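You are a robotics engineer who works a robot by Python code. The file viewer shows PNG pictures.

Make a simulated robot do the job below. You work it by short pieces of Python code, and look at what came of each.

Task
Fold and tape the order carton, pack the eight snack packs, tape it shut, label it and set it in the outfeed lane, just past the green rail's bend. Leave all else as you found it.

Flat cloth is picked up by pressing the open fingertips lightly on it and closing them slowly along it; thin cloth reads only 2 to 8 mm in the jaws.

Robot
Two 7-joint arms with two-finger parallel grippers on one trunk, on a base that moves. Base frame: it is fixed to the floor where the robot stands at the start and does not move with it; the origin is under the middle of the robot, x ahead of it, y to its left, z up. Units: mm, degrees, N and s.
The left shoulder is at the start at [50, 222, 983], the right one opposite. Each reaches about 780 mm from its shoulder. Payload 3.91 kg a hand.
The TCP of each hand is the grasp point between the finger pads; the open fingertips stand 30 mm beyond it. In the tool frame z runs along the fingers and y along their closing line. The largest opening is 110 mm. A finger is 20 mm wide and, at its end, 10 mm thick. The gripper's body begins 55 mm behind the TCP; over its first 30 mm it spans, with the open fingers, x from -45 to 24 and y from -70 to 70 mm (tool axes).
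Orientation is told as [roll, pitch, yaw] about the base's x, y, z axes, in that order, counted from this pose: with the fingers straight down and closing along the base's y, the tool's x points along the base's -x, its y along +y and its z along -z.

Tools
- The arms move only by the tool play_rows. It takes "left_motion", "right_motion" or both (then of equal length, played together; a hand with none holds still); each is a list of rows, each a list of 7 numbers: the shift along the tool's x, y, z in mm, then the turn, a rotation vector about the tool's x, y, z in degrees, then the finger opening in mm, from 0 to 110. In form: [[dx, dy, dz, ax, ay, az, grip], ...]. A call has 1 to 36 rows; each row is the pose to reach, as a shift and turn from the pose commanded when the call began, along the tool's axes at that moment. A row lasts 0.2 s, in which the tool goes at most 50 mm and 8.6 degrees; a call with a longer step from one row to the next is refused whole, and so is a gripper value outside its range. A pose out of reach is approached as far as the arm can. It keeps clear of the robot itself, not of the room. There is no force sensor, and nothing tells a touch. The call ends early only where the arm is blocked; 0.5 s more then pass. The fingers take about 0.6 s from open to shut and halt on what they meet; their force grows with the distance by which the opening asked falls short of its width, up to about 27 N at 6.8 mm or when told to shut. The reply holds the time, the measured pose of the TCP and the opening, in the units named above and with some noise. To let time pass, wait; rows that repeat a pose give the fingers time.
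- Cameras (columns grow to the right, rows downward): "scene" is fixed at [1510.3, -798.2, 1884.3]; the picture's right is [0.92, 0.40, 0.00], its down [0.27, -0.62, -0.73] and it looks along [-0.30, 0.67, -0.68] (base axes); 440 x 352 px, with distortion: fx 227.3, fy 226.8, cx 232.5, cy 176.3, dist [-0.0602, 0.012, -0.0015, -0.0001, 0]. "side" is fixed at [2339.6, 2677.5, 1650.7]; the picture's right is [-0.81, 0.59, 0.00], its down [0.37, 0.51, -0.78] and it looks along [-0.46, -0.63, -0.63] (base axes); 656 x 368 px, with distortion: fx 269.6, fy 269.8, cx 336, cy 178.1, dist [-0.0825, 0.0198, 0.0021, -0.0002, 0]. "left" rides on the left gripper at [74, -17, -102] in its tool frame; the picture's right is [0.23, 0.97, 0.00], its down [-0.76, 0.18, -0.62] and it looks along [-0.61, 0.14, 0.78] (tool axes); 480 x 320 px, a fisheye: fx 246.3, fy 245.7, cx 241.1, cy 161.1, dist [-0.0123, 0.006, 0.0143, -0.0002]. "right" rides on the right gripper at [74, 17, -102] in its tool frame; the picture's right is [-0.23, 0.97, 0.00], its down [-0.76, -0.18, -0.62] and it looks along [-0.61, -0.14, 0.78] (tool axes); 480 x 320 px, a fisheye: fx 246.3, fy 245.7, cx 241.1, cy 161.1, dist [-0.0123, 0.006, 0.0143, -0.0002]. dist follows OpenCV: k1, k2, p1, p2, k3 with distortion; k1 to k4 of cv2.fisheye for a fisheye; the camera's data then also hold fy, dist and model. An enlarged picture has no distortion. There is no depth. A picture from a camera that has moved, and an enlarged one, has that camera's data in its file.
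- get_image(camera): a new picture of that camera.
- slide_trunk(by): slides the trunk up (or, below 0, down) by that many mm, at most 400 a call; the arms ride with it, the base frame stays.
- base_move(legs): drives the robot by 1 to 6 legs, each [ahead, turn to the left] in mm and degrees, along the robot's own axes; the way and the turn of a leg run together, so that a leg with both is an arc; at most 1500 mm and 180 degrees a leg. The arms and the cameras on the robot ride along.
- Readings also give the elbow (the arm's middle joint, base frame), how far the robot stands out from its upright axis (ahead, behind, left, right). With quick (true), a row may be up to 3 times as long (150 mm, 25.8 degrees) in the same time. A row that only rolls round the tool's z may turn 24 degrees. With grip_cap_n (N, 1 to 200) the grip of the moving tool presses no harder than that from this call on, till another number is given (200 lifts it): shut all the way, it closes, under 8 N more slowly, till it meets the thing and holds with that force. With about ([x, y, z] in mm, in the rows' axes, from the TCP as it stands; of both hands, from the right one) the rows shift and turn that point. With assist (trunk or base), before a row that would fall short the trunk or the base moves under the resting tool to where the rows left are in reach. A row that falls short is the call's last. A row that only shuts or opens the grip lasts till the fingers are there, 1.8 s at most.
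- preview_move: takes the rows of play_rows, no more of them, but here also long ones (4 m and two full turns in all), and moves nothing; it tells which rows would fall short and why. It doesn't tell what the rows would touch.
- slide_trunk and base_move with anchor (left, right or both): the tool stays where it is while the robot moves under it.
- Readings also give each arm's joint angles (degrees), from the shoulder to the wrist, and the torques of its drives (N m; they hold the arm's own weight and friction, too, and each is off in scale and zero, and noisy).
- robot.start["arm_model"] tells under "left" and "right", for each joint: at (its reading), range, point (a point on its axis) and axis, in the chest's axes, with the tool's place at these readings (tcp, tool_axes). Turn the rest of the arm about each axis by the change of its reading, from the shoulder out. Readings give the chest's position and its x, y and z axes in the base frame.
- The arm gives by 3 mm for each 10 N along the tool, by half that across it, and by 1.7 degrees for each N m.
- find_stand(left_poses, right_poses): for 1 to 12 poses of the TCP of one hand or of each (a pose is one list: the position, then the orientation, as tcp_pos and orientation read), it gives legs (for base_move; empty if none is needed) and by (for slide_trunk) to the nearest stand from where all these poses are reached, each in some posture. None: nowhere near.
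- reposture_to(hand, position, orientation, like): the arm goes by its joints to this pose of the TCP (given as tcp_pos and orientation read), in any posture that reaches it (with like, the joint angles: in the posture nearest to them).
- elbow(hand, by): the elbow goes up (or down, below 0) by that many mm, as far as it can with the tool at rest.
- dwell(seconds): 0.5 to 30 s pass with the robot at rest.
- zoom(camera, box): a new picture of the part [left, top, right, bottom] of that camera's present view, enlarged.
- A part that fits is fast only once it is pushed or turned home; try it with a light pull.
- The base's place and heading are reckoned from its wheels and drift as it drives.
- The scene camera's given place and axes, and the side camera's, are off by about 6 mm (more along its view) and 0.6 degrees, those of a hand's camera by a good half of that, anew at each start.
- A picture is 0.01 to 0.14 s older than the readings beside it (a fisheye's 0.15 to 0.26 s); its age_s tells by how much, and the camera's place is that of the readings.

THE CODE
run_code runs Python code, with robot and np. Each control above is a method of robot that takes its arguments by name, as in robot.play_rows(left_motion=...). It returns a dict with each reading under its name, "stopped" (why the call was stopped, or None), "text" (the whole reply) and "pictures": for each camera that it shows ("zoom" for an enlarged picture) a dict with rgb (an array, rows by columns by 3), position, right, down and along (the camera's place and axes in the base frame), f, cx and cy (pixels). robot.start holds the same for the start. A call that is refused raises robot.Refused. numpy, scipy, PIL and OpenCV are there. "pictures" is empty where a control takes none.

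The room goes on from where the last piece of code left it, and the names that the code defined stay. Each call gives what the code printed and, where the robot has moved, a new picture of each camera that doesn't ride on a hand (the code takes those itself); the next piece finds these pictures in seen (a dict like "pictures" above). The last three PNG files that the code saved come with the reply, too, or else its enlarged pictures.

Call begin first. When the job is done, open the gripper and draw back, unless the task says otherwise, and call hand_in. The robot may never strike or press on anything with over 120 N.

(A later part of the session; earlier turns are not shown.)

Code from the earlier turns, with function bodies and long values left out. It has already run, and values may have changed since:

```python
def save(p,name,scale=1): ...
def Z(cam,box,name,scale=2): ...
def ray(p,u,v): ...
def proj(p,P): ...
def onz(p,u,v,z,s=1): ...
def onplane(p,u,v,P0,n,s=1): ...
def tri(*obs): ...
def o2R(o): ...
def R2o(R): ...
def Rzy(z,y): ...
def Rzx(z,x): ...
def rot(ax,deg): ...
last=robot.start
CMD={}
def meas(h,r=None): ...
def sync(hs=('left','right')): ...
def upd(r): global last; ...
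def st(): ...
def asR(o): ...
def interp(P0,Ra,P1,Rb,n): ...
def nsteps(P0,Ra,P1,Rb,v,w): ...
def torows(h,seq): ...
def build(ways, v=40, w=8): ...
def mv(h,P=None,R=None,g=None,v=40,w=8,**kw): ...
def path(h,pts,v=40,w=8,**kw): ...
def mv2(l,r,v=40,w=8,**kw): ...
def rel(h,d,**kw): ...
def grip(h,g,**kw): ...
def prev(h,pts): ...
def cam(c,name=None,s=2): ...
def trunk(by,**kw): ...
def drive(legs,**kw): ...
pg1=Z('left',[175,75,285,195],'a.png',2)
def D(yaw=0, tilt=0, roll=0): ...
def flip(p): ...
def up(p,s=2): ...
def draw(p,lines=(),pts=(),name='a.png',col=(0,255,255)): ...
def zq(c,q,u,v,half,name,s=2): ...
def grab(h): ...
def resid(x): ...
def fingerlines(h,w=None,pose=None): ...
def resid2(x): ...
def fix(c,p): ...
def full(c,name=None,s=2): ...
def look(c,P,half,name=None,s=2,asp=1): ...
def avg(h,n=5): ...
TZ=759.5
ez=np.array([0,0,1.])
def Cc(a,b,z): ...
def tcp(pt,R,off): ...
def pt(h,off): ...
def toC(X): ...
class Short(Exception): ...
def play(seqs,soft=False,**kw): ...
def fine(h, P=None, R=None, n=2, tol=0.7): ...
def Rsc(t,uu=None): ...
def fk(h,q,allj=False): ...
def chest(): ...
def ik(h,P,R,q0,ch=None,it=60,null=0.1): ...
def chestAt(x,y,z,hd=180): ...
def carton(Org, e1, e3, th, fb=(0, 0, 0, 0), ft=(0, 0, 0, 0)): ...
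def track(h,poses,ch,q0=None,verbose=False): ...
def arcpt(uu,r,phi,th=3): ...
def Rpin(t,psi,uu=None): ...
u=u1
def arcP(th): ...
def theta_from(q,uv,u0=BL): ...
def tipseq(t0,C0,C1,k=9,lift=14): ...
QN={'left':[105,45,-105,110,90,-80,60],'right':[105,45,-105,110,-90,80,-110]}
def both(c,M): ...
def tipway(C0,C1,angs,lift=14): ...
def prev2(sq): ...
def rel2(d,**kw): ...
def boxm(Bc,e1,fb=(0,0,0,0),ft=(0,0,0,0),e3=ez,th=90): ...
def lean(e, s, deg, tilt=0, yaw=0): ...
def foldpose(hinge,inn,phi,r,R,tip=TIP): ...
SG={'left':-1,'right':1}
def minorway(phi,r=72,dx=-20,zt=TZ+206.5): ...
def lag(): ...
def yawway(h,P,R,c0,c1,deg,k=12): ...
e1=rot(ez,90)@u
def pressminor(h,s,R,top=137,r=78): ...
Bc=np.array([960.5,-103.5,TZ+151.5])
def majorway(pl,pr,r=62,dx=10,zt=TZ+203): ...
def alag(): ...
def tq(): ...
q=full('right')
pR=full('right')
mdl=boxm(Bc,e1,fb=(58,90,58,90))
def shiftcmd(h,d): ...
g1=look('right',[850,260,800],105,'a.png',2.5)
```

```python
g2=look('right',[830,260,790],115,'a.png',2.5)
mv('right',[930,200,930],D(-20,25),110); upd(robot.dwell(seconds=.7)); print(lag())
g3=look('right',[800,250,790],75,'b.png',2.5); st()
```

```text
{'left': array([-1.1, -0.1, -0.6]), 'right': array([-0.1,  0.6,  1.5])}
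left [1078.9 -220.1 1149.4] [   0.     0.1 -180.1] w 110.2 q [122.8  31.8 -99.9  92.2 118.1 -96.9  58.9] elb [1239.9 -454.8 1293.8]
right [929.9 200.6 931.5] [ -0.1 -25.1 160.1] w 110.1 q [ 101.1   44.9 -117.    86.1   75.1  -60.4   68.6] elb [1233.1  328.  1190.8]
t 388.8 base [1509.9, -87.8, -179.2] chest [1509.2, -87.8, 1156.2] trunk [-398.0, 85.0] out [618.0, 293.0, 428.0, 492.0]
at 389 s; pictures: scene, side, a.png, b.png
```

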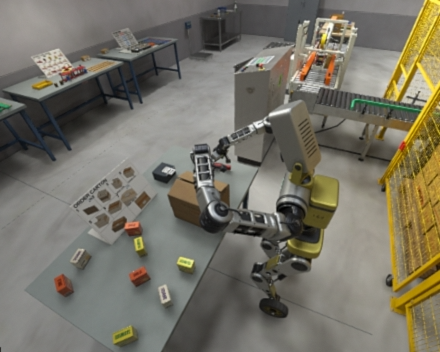

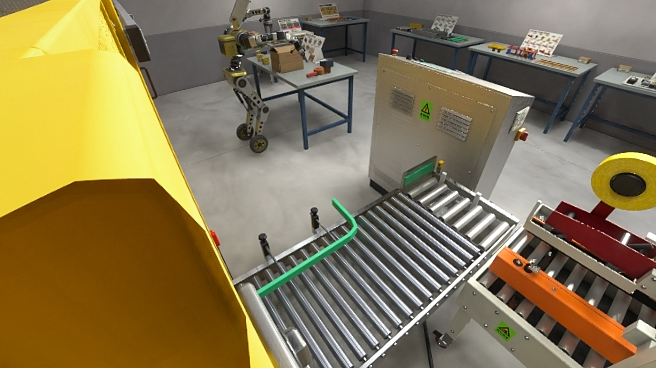

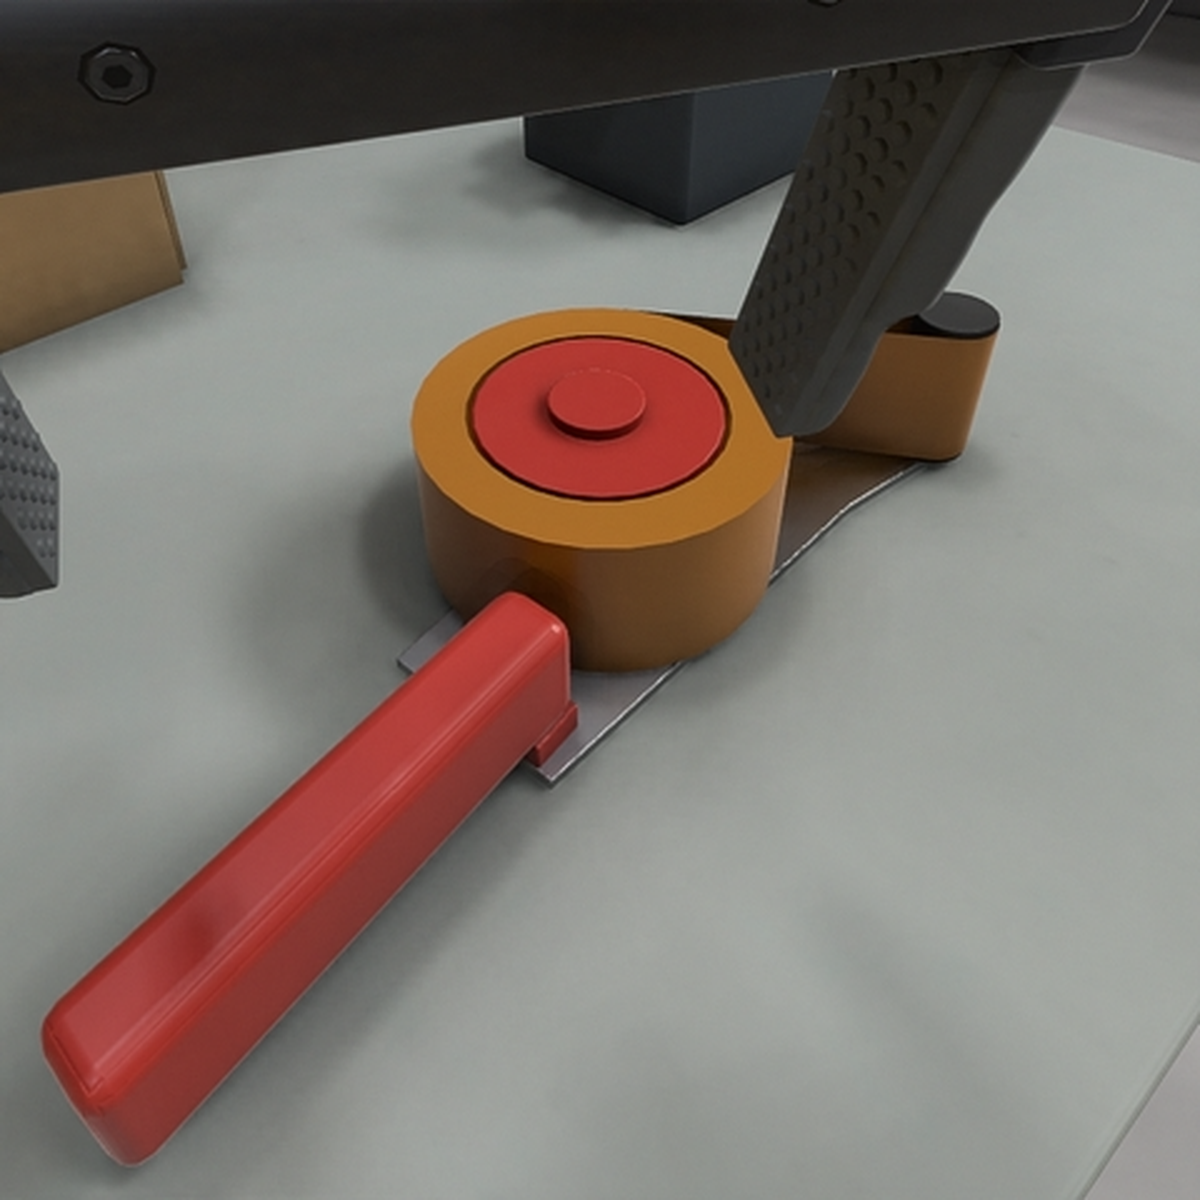

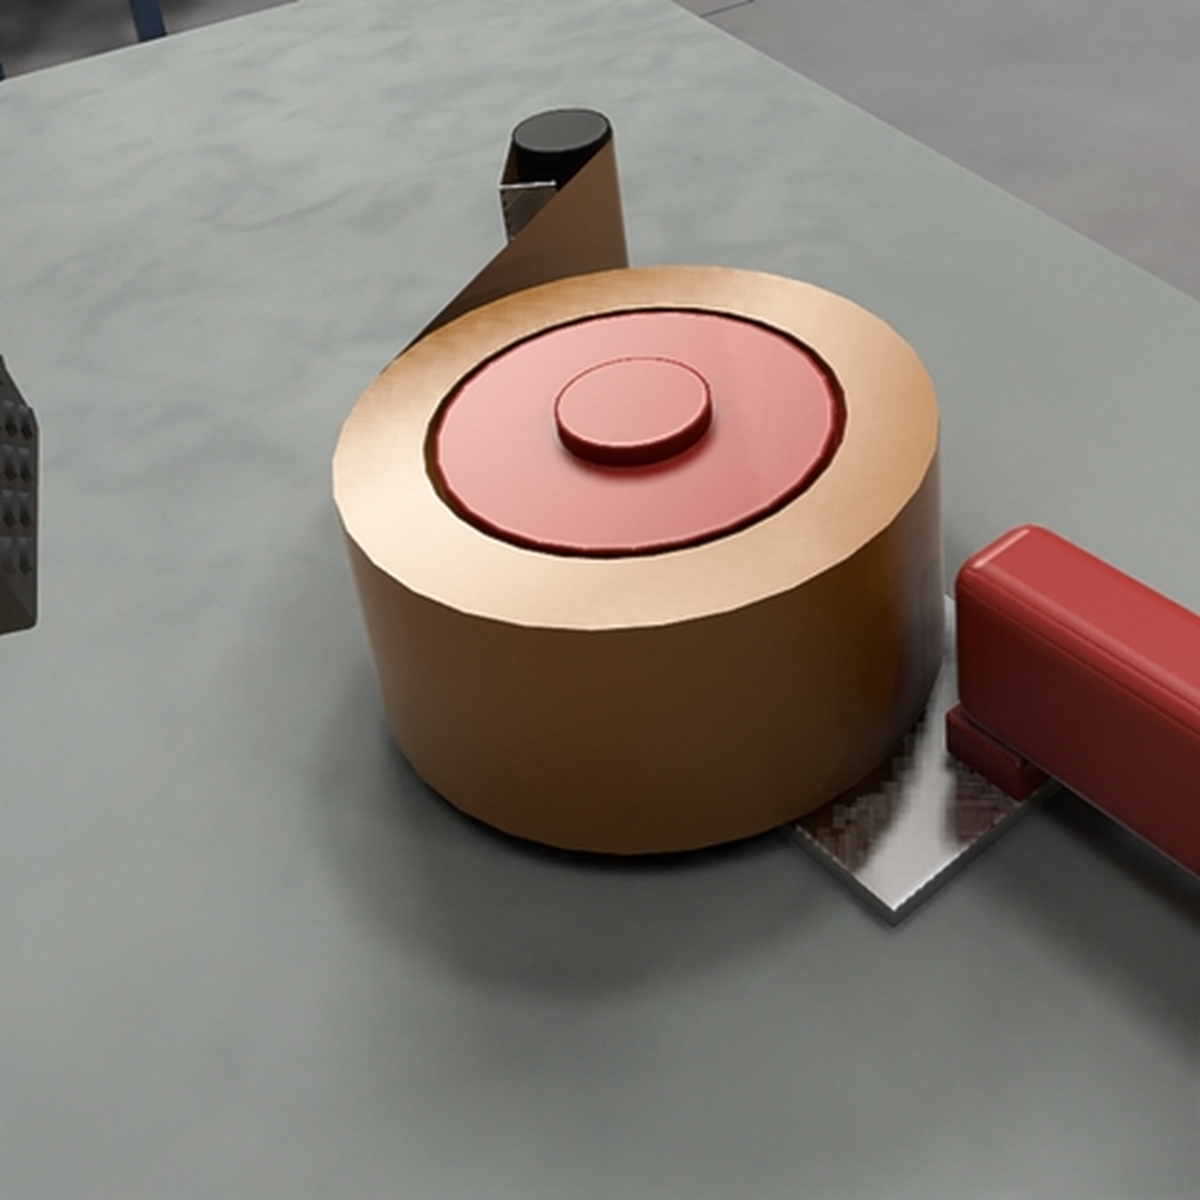

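```python
hub=tri((g1,585,380),(g2,597,400),(g3,633,402)); print('hub',hub)
rl=tri((g2,958,313),(g3,561,132)); print('roller top',rl)
print('plate corner',tri((g1,637,742),(g2,397,662),(g3,894,922)))
print('handle front top',tri((g1,772,573),(g2,535,612),(g3,1003,557)))
print('handle rear top',tri((g1,1012,1112),(g2,77,1055)))
zt=rl[0][2]
print('roller edges',onz(g3,512,137,zt),onz(g3,611,127,zt))
print('blade',onz(g3,500,185,zt-1),onz(g3,555,183,zt-1))
print('roll edges',[onz(g3,*uv,zt-1.5) for uv in[(333,475),(940,412),(600,630),(690,266)]])
print('plate',[onz(g2,*uv,TZ+2) for uv in[(551,780),(690,655),(772,572),(848,506),(925,462),(399,657)]])
print('handle silhouettes',[onz(g1,*uv,TZ+43) for uv in[(733,585),(808,565),(975,1143),(1057,1100)]])
print('handle bottom',tri((g1,960,1155),(g2,85,1130)))
print('old top view',[onz(pg1,*uv,zt,2) for uv in[(693,279),(551,329),(598,369),(378,696),(497,868),(630,279),(757,279)]])
```

```text
hub (array([802. , 257.2, 815.3]), [0.6, 0.7, 1.0])
roller top (array([690.6, 301.3, 812.8]), [0.8, 0.8])
plate corner (array([877.3, 253.4, 760.8]), [0.8, 0.5, 0.9])
handle front top (array([858.9, 291.8, 801. ]), [0.9, 0.3, 0.7])
handle rear top (array([980.8, 308.3, 801.1]), [0.5, 0.5])
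roller edges [683.1 291.5 812.8] [695.  312.1 812.8]
blade [701.9 278.8 811.8] [709.8 288.9 811.8]
roll edges [array([780.4, 207.5, 811.3]), array([832.7, 299.8, 811.3]), array([843.5, 225.7, 811.3]), array([761.1, 293.1, 811.3])]
plate [array([869.8, 307. , 761.5]), array([816.3, 305.6, 761.5]), array([776.1, 302.5, 761.5]), array([737. , 301.9, 761.5]), array([702. , 307. , 761.5]), array([876.6, 252.8, 761.5])]
handle silhouettes [array([861. , 282.6, 802.5]), array([859.5, 301.4, 802.5]), array([984.6, 299.7, 802.5]), array([981.4, 317. , 802.5])]
handle bottom (array([985.6, 303.3, 768.6]), [1.2, 1.2])
old top view [array([699.7, 294.3, 812.8]), array([715.8, 270.7, 812.8]), array([722. , 281.4, 812.8]), array([811.6, 253.2, 812.8]), array([856.7, 289.3, 812.8]), array([702.4, 282.8, 812.8]), array([696.9, 305.9, 812.8])]
at 389 s; pictures: none, as the robot has not moved
```

```python
gh=np.array([980.8-858.9,308.3-291.8,0]); gh/=np.linalg.norm(gh); gb=np.cross(gh,ez); print(gh,gb)
GR=np.array([690.6,301.3,786.8])   # roller centre
GUN0=(GR.copy(),np.stack([gh,gb,ez],1))  # columns: handle, blade side, hub side (left-handed)
def gunlines(Gp):
    c,M=Gp; L=[]; t=np.linspace(0,2*np.pi,25)
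    def X(a,b,z): return c+M@np.array([a,b,z])
    for z in(-25.5,25.5): L.append([X(12*np.cos(s),12*np.sin(s),z) for s in t])
    for z in(-24,24): L.append([X(104.5+53*np.cos(s),58.6+53*np.sin(s),z) for s in t])
    for z in(-16,16): L.append([X(165,22.5,z),X(293,22.5,z),X(293,41.5,z),X(165,41.5,z),X(165,22.5,z)])
    L.append([X(10.5,25.5,-25),X(10.5,25.5,25),X(19.7,16.6,25)])
    return L
gyaw=np.degrees(np.arctan2(gh[1],gh[0])); RG=D(gyaw,35); PG=GR+195*gh+32*gb+6*ez; print(PG)
mv('right',PG-RG[:,2]*110,RG,48); mv('right',PG-RG[:,2]*60,v=20); upd(robot.dwell(seconds=.5)); print(lag()); st()
q=look('right',PG,120); draw(q,gunlines(GUN0),[PG],name='a.png')
```

```text
[1.  0.1 0. ] [ 0.1 -1.   0. ]
[888.1 295.7 792.8]
{'left': array([-1.1, -0.1, -0.6]), 'right': array([ 0.9, -0.9,  1.4])}
left [1078.9 -220.1 1149.4] [   0.     0.1 -180. ] w 110.2 q [ 122.7   31.9 -100.    92.4  118.   -96.7   59. ] elb [1238.5 -454.3 1298. ]
right [923.1 299.5 843.3] [  -0.1  -35.1 -172.1] w 48.4 q [  87.2   57.  -118.1   75.2   83.8  -26.2   19.7] elb [1275.2  372.4 1143. ]
t 391.7 base [1509.9, -87.8, -179.2] chest [1508.9, -88.8, 1158.2] trunk [-398.0, 85.0] out [609.0, 293.0, 428.0, 529.0]
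at 392 s; pictures: scene, side, a.png
```

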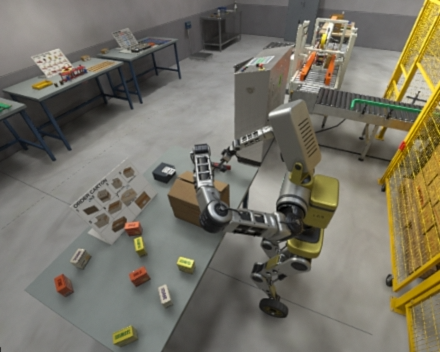

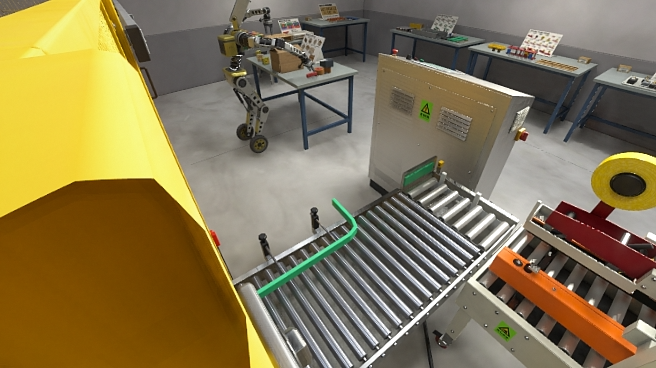

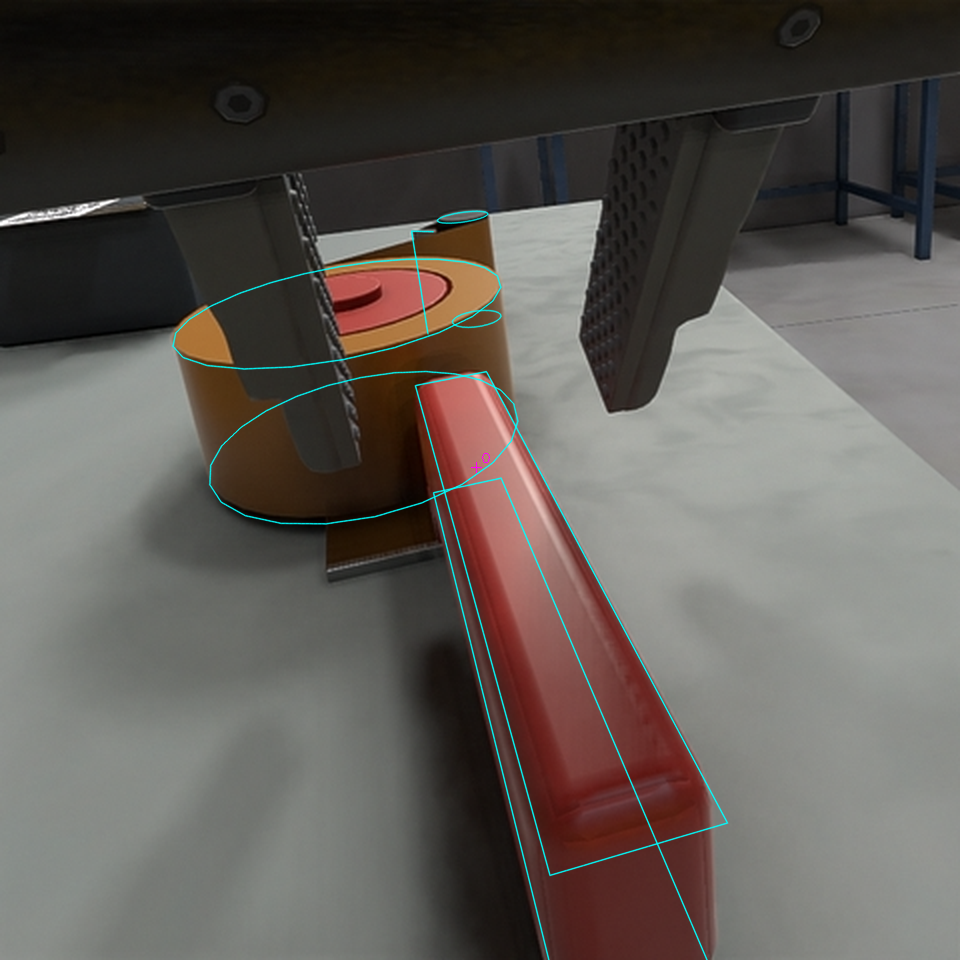

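```python
def setgrasp(Pt,Rt,Gp):
    global T_G
    T_G=(Rt.T@(Gp[0]-Pt),Rt.T@Gp[1])
setgrasp(PG,RG,GUN0)
def gun_now(): P,R=meas('right'); return (P+R@T_G[0],R@T_G[1])
def tool_for(c,M): R=M@T_G[1].T; return c-R@T_G[0],R
sa=np.radians(3.0); pull=np.array([np.cos(sa),-np.sin(sa),0]); side=np.cross(ez,pull)
def gunM(al): a=np.radians(al); return np.stack([pull*np.cos(a)+ez*np.sin(a),-pull*np.sin(a)+ez*np.cos(a),side],1)
BC=np.array([960,-105.7,TZ]); ZT=206.5; HL=143.5
def gp(s,z,al): return tool_for(BC+pull*s+ez*z,gunM(al))
st1=[gp(-175,230,92),gp(-156,160,92),gp(-156,206,92),gp(-143,218,90),gp(-80,218,85)]
st2=[gp(-80,218,85),gp(0,218,70),gp(60,218,60)]
st3=[gp(60,218,60),gp(143,218,40),gp(156,206,35),gp(156,155,35),gp(160,155,60)]
for nm,sq,bxs in(('1',st1,(1330,1360,1390)),('2',st2,(1420,1460,1500)),('3',st3,(1560,1600,1640))):
    for bx in bxs:
        print(nm,bx,[ (bz,track('right',sq,chestAt(bx,-88,bz),QN['right'])[0]) for bz in(1080,1160,1230)])
```

```text
1 1330 [(1080, array([ 0. , 19.4])), (1160, array([ 0. , 21.3])), (1230, array([ 0. , 23.9]))]
1 1360 [(1080, array([17.6, 17.2])), (1160, array([ 0. , 24.9])), (1230, array([ 0., 28.]))]
1 1390 [(1080, array([47.4,  0.8])), (1160, array([423.8,   0. ])), (1230, array([458.7,   0. ]))]
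2 1420 [(1080, array([0. , 3.1])), (1160, array([15.7,  0. ])), (1230, array([0. , 3.6]))]
2 1460 [(1080, array([0. , 7.6])), (1160, array([2.8, 0. ])), (1230, array([0. , 5.3]))]
2 1500 [(1080, array([23.3, 16. ])), (1160, array([0. , 8.9])), (1230, array([0. , 9.6]))]
3 1560 [(1080, array([60.7,  0. ])), (1160, array([70.7,  0. ])), (1230, array([53.1,  0. ]))]
3 1600 [(1080, array([0. , 0.5])), (1160, array([0.3, 0. ])), (1230, array([0. , 1.9]))]
3 1640 [(1080, array([0. , 7.4])), (1160, array([0. , 7.7])), (1230, array([0. , 9.4]))]
at 392 s; pictures: none, as the robot has not moved
```

```python
mv('right',PG,v=12); fine('right',PG); print(meas('right')[0]-PG)
grip('right',0); upd(robot.dwell(seconds=.5)); print(last['right_width'])
setgrasp(*meas('right'),GUN0)
q=look('right',GR+100*gh,60); draw(q,gunlines(gun_now()),name='a.png')
rel('right',[0,0,40],v=10); upd(robot.dwell(seconds=1)); print(lag(),alag(),last['right_width'])
q=look('right',gun_now()[0]+100*gh,60); draw(q,gunlines(gun_now()),name='b.png')
look('side',[850,300,830],18,'c.png',1.5,asp=1.7)
```

```text
[-1.1  0.7  0. ]
right width 21.7
21.7
{'left': array([-2.3,  1.6, -0.6]), 'right': array([ 0.2, -0.6,  0.4])} {'left': array([-0. , -0.1, -0.1]), 'right': array([ 0.3, -0.3,  0.1])} 21.7
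at 398 s; pictures: scene, side, a.png, b.png, c.png
```

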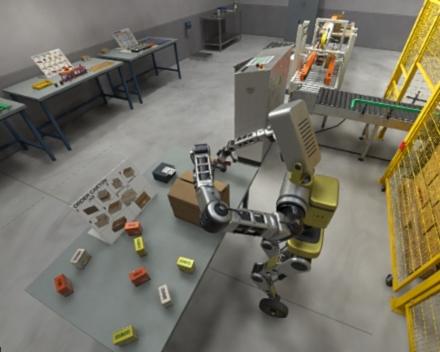

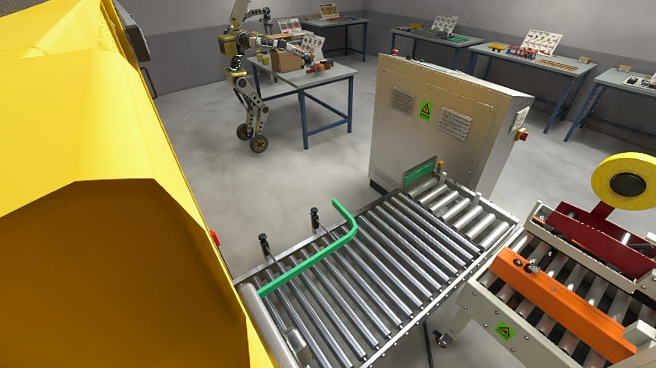

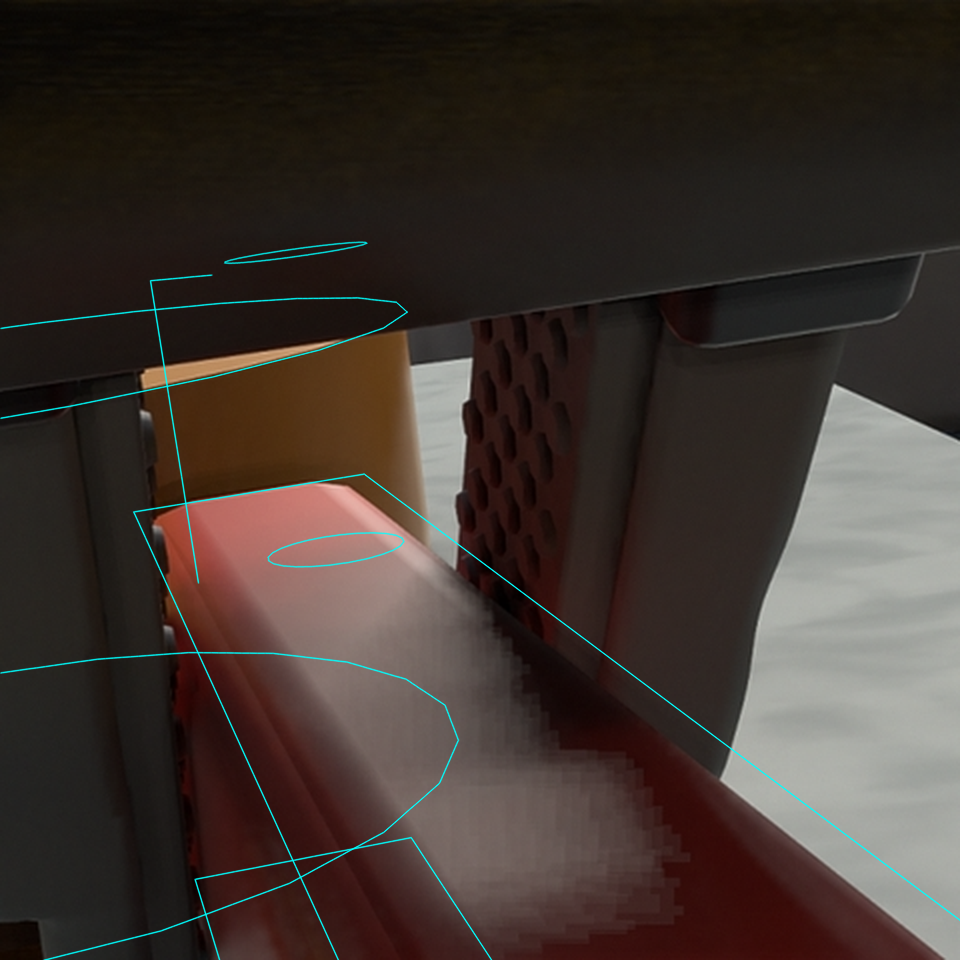

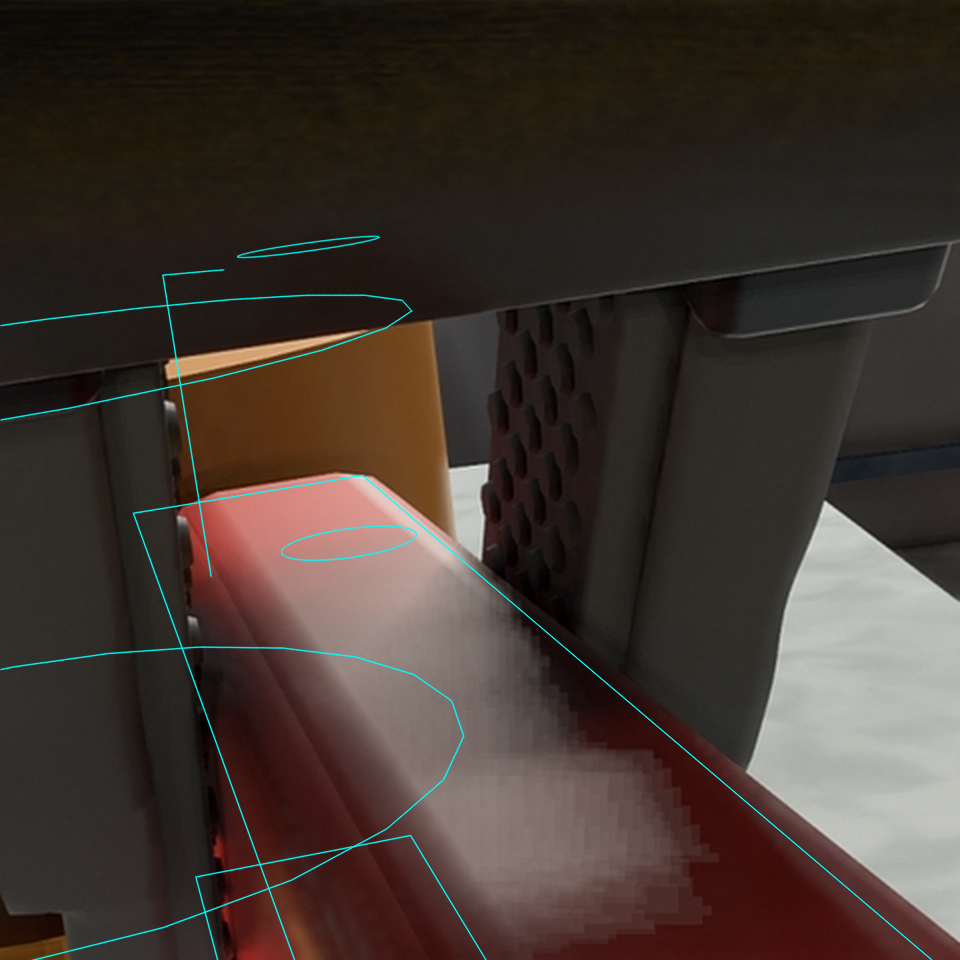

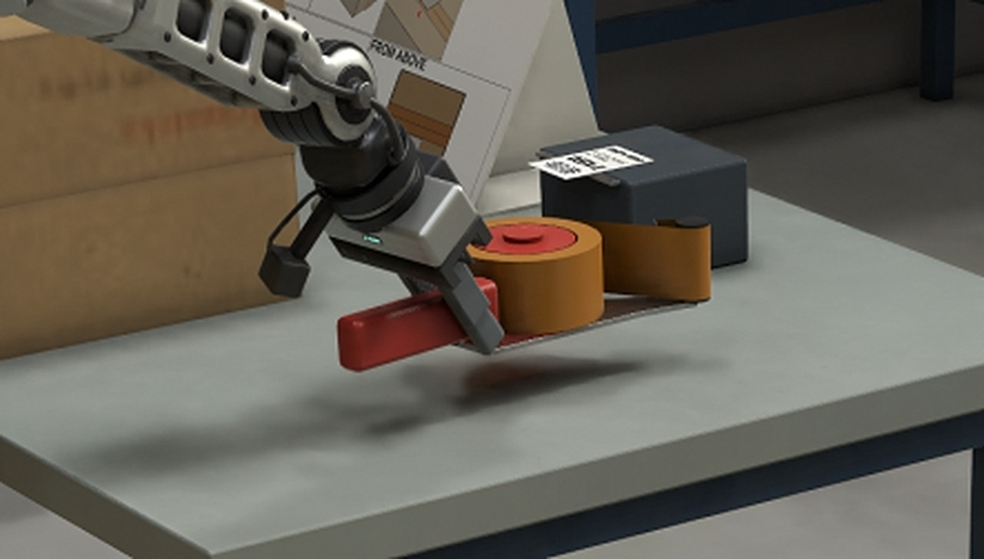

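```python
def gun_cmd(): P,R=CMD['right']; return (P+R@T_G[0],R@T_G[1])
def gunways(targets,v=25,w=6):
    # roller-centred interpolation
    c0,M0=gun_cmd(); seq=[]
    for c1,M1 in targets:
        P0,Ra=tool_for(c0,M0); P1,Rb=tool_for(c1,M1)
        k=max(nsteps(c0,Ra,c1,Rb,v,w),nsteps(P0,Ra,P1,Rb,max(v,30),w))
        for c,R in interp(c0,Ra,np.array(c1,float),Rb,k): seq.append((c-R@T_G[0],R,0))
        c0,M0=np.array(c1,float),M1
    return seq
rel('right',[30,0,110])
sq={'right':gunways([(np.array([1010,140,930.]),gunM(88))])}
if prev2(sq): play(sq)
st()
```

```text
every row is in reach
left [1077.8 -218.7 1149.2] [   0.     0.1 -180.1] w 110.2 q [ 122.3   32.  -100.1   92.8  117.6  -96.3   59.2] elb [1240.9 -455.6 1298.4]
right [ 985.   147.6 1125.4] [ 3.8 55.1 90.2] w 21.7 q [104.2  56.6 -98.2  73.4 148.3 -75.7 104.9] elb [1273.2  370.3 1202.2]
t 403.3 base [1509.9, -87.8, -179.2] chest [1508.8, -87.3, 1161.2] trunk [-403.0, 79.0] out [572.0, 293.0, 429.0, 521.0]
at 403 s; pictures: scene, side
```

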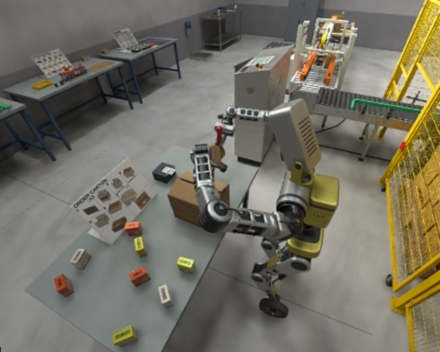

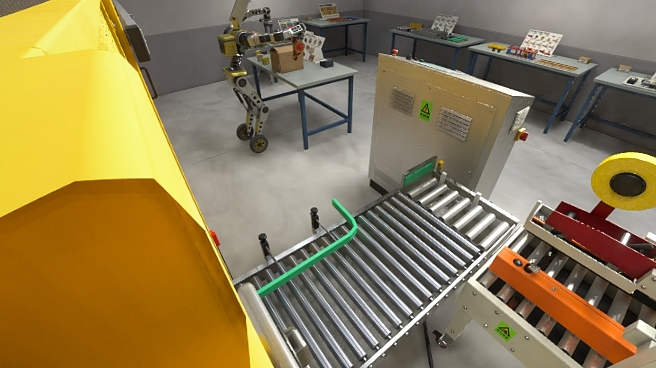

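```python
r=drive([[100,0]]); st()
look('scene',[1250,-88,760],60,'a.png',2,asp=1.25); look('side',[1250,-88,700],45,'b.png',1.5,asp=1.7)
```

```text
[1411.8, -91.6, -179.0]
left [ 980.6 -220.  1150.2] [  0.    0.2 180. ] w 110.2 q [ 122.3   32.  -100.    92.8  117.7  -96.4   59.2] elb [1142.3 -456.2 1299. ]
right [ 887.5  146.9 1126.3] [ 3.6 55.1 89.9] w 21.7 q [104.3  56.5 -98.2  73.2 148.3 -76.  105. ] elb [1178.7  367.7 1205.2]
t 404.7 base [1411.8, -91.6, -179.0] chest [1410.0, -89.7, 1161.6] trunk [-404.0, 79.0] out [573.0, 293.0, 429.0, 521.0]
at 405 s; pictures: scene, side, a.png, b.png
```

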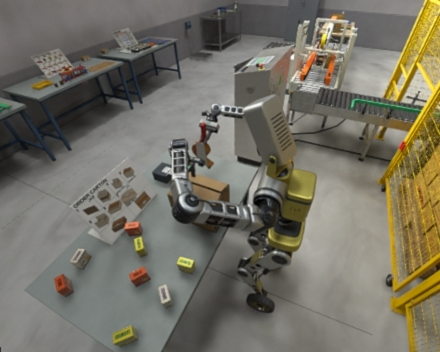

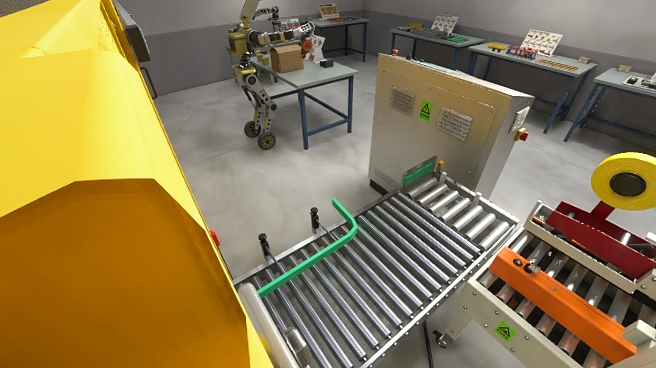

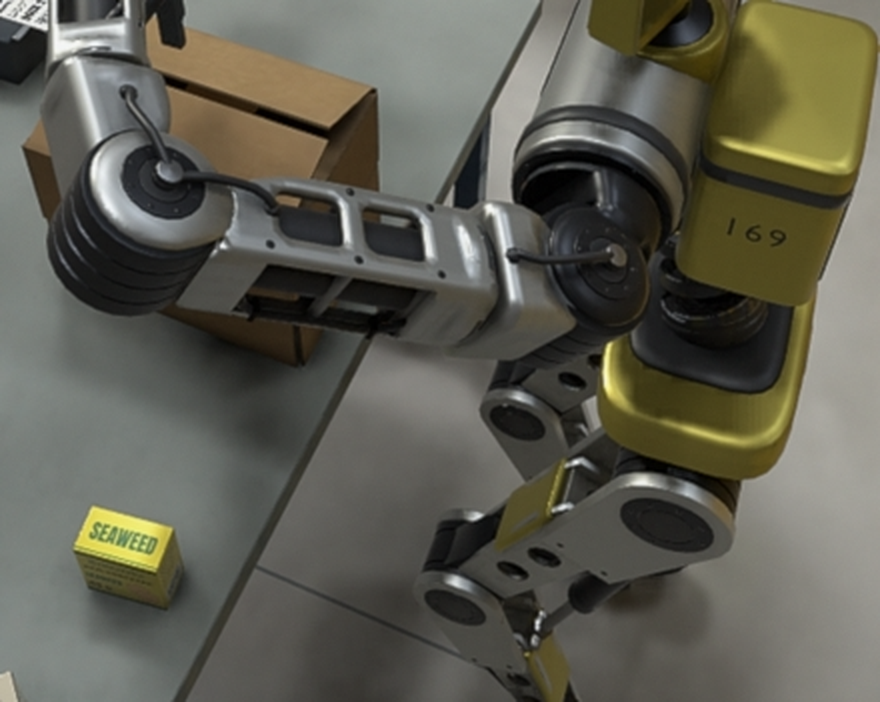

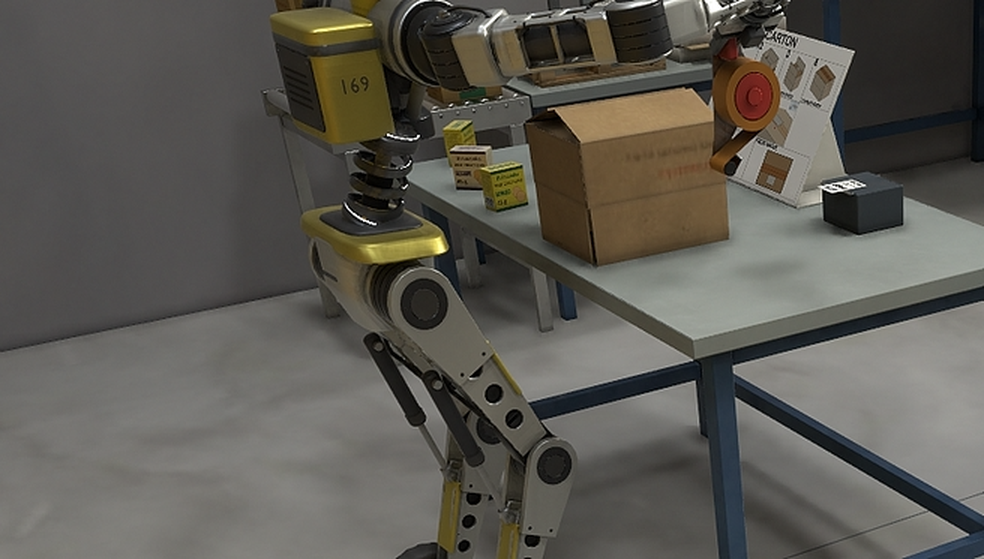

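```python
r=drive([[75,0]]); 
mv('left',[1010,-130,1130],D(0,0),110); upd(robot.dwell(seconds=.7)); st()
Bc=np.array([960,-105.7,TZ+151.5]); e1=-pull
def boxv(**kw): return boxm(Bc,-pull,**kw)
pL=look('left',Bc+[0,0,50],135); draw(pL,boxv(fb=(64,None,64,None),ft=(None,)*4),name='a.png')
mv('left',[960,-170,1090],D(-50,10),110); upd(robot.dwell(seconds=.7)); st()
pL2=look('left',gun_now()[0]+[0,0,20],50); draw(pL2,gunlines(gun_now()),name='b.png'); pL3=full('left'); draw(pL3,gunlines(gun_now())+boxv(fb=(64,None,64,None)),name='c.png')
```

```text
[1338.5, -89.4, -179.2]
left [1010.8 -129.6 1129.6] [  0.    0.2 180. ] w 110.2 q [125.3  23.1 -95.9 109.7 123.4 -87.3  83.3] elb [1059.6 -414.7 1323. ]
right [ 814.5  145.7 1126.5] [ 3.7 55.1 90. ] w 21.7 q [104.4  56.5 -98.2  73.2 148.3 -76.  105.1] elb [1106.4  365.1 1202.9]
t 408.5 base [1338.0, -89.4, -179.2] chest [1337.0, -90.1, 1161.5] trunk [-404.0, 79.0] out [572.0, 293.0, 376.0, 521.0]
left [ 960.1 -170.1 1090.3] [  0.1  -9.9 129.9] w 110.2 q [113.4  35.5 -92.8 114.6 107.  -83.2  28.4] elb [1059.5 -473.5 1263.1]
right [ 814.5  145.6 1126.5] [ 3.7 55.1 90. ] w 21.7 q [104.4  56.5 -98.2  73.2 148.3 -76.  105.1] elb [1106.4  365.1 1202.9]
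t 411.2 base [1338.1, -89.4, -179.2] chest [1337.0, -90.1, 1161.5] trunk [-404.0, 79.0] out [572.0, 293.0, 437.0, 521.0]
at 411 s; pictures: scene, side, a.png, b.png, c.png
```

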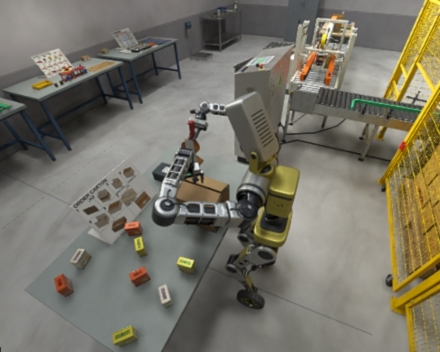

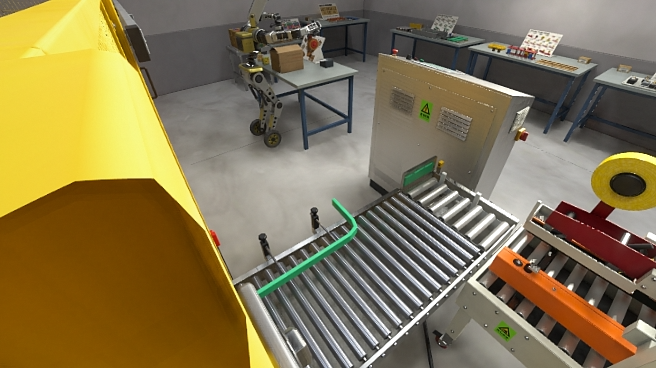

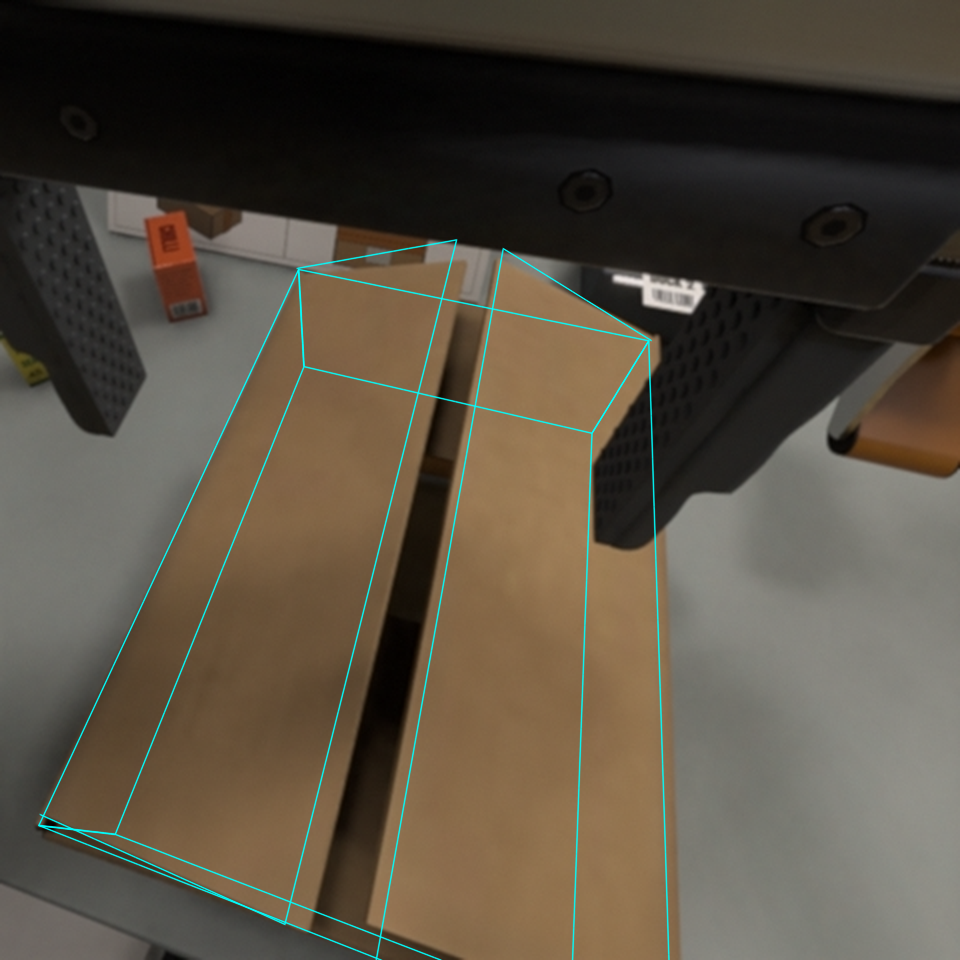

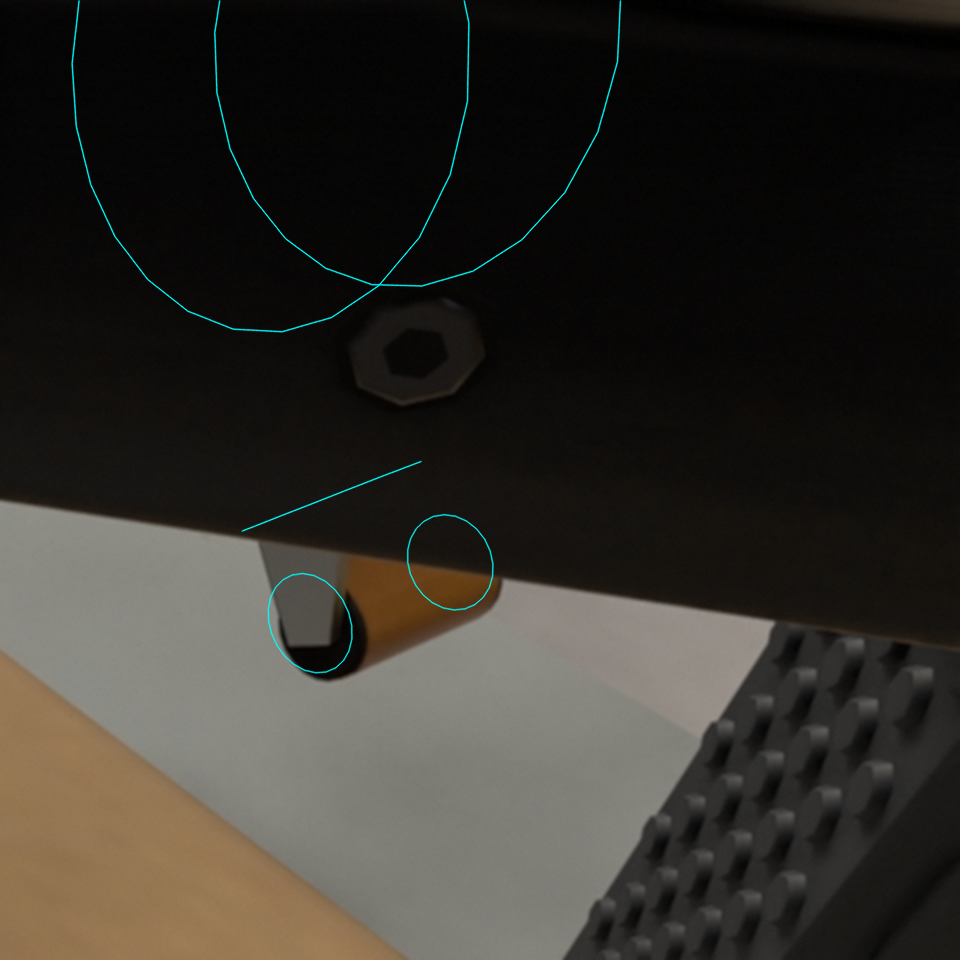

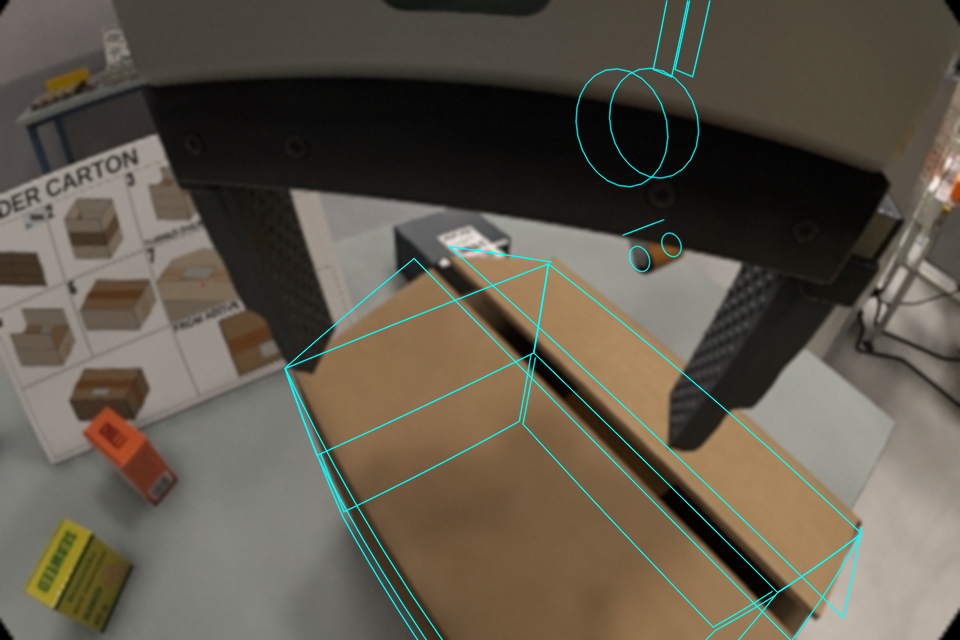

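```python
mv('left',[880,-110,1075],D(-85,25),110); upd(robot.dwell(seconds=.7)); Gn1=gun_now()
v1=look('left',gun_now()[0]+[0,0,30],45); draw(v1,gunlines(gun_now()),name='a.png')
mv('left',[1020,-60,1075],D(-45,22),110); upd(robot.dwell(seconds=.7)); Gn2=gun_now()
v2=look('left',gun_now()[0]+[0,0,30],45); draw(v2,gunlines(gun_now()),name='b.png'); print(Gn1[0],Gn2[0])
```

```text
[838.9 138.1 931.4] [838.9 138.2 931.4]
at 416 s; pictures: scene, side, a.png, b.png
```

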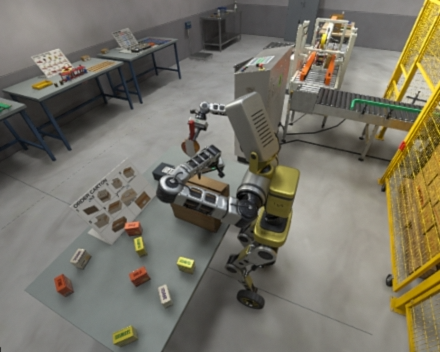

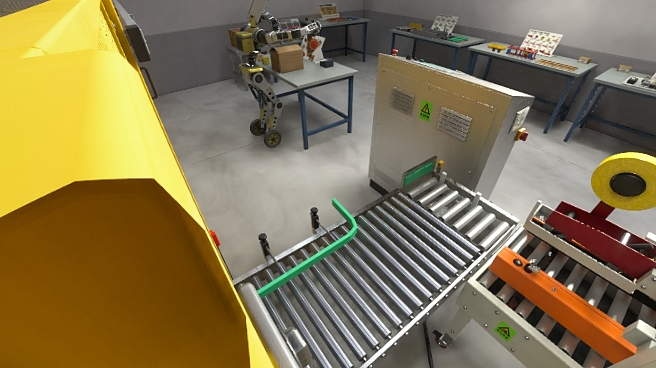

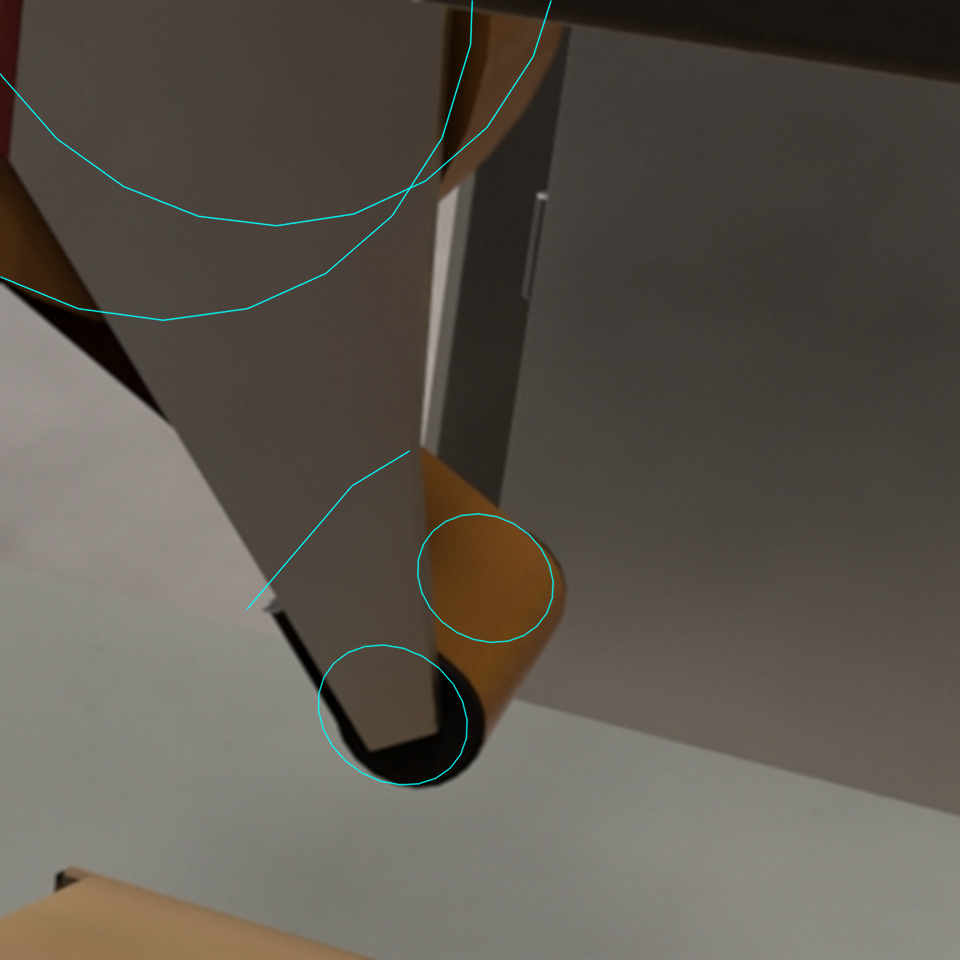

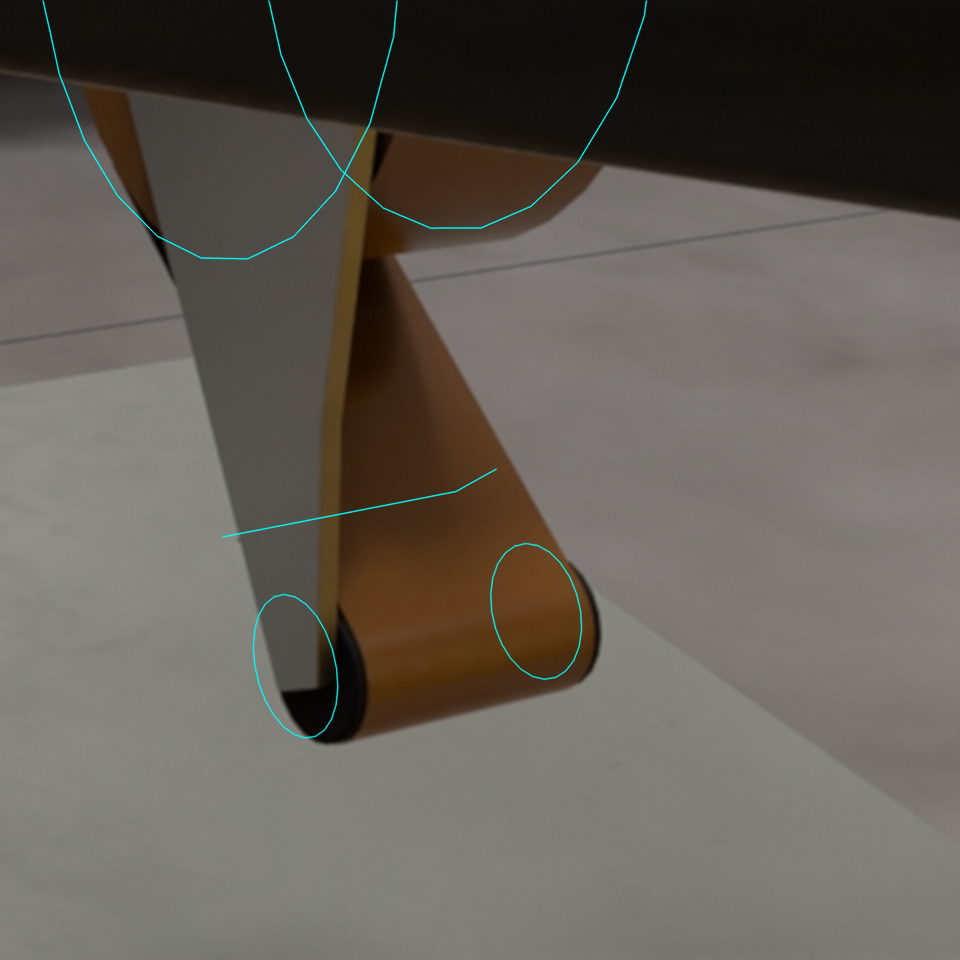

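```python
def fixgun(d):
    global T_G
    R=meas('right')[1]; T_G=(T_G[0]+R.T@np.array(d,float),T_G[1])
fixgun([2.8,1.5,-0.5])
print([onz(pL,*uv,TZ+204) for uv in [(298,268),(658,337),(43,826)]])
BC=np.array([960.5,-104,TZ])
def Bp(s,y,z): return BC+pull*s+side*y+ez*z
def toB(X): d=np.array(X)-BC; return np.array([d@pull,d@side,d[2]])
RH=D(-3,30); lo=[10,0,30]
mv('left',tcp(Bp(10,0,300),RH,lo),RH,70); mv('left',tcp(Bp(10,0,240),RH,lo),v=15); print(lag())
mv('left',tcp(Bp(10,0,ZT-6),RH,lo),v=6); upd(robot.dwell(seconds=.5)); print(lag(),toB(pt('left',lo)))
pL=look('left',Bp(-110,0,ZT),120,'a.png',2.2); st()
```

```text
[array([ 816.5, -199.1,  963.5]), array([824.1,   7. , 963.5]), array([1096.1, -211.7,  963.5])]
{'left': array([-1.9, -0.5,  0.2]), 'right': array([-0.2, -0.2, -0.3])}
note: left off by [-0.7 -0.2  7.2]
{'left': array([-0.7, -0.2,  7.1]), 'right': array([0.5, 0.8, 0. ])} [  8.8  -0.3 207.7]
left [ 976.1 -105.1  998.1] [  0.  -30.9 176.8] w 69.3 q [ 113.4   14.1 -109.2  127.1   70.3  -76.2  113.1] elb [1019.6 -372.7 1277.8]
right [ 815.   146.6 1126.3] [ 3.8 55.1 90.1] w 21.7 q [104.1  56.6 -98.3  73.3 148.3 -75.8 104.8] elb [1103.5  364.2 1205.1]
t 420.4 base [1338.0, -89.4, -179.2] chest [1339.1, -89.4, 1162.6] trunk [-404.0, 79.0] out [571.0, 293.0, 344.0, 521.0]
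at 420 s; pictures: scene, side, a.png
```

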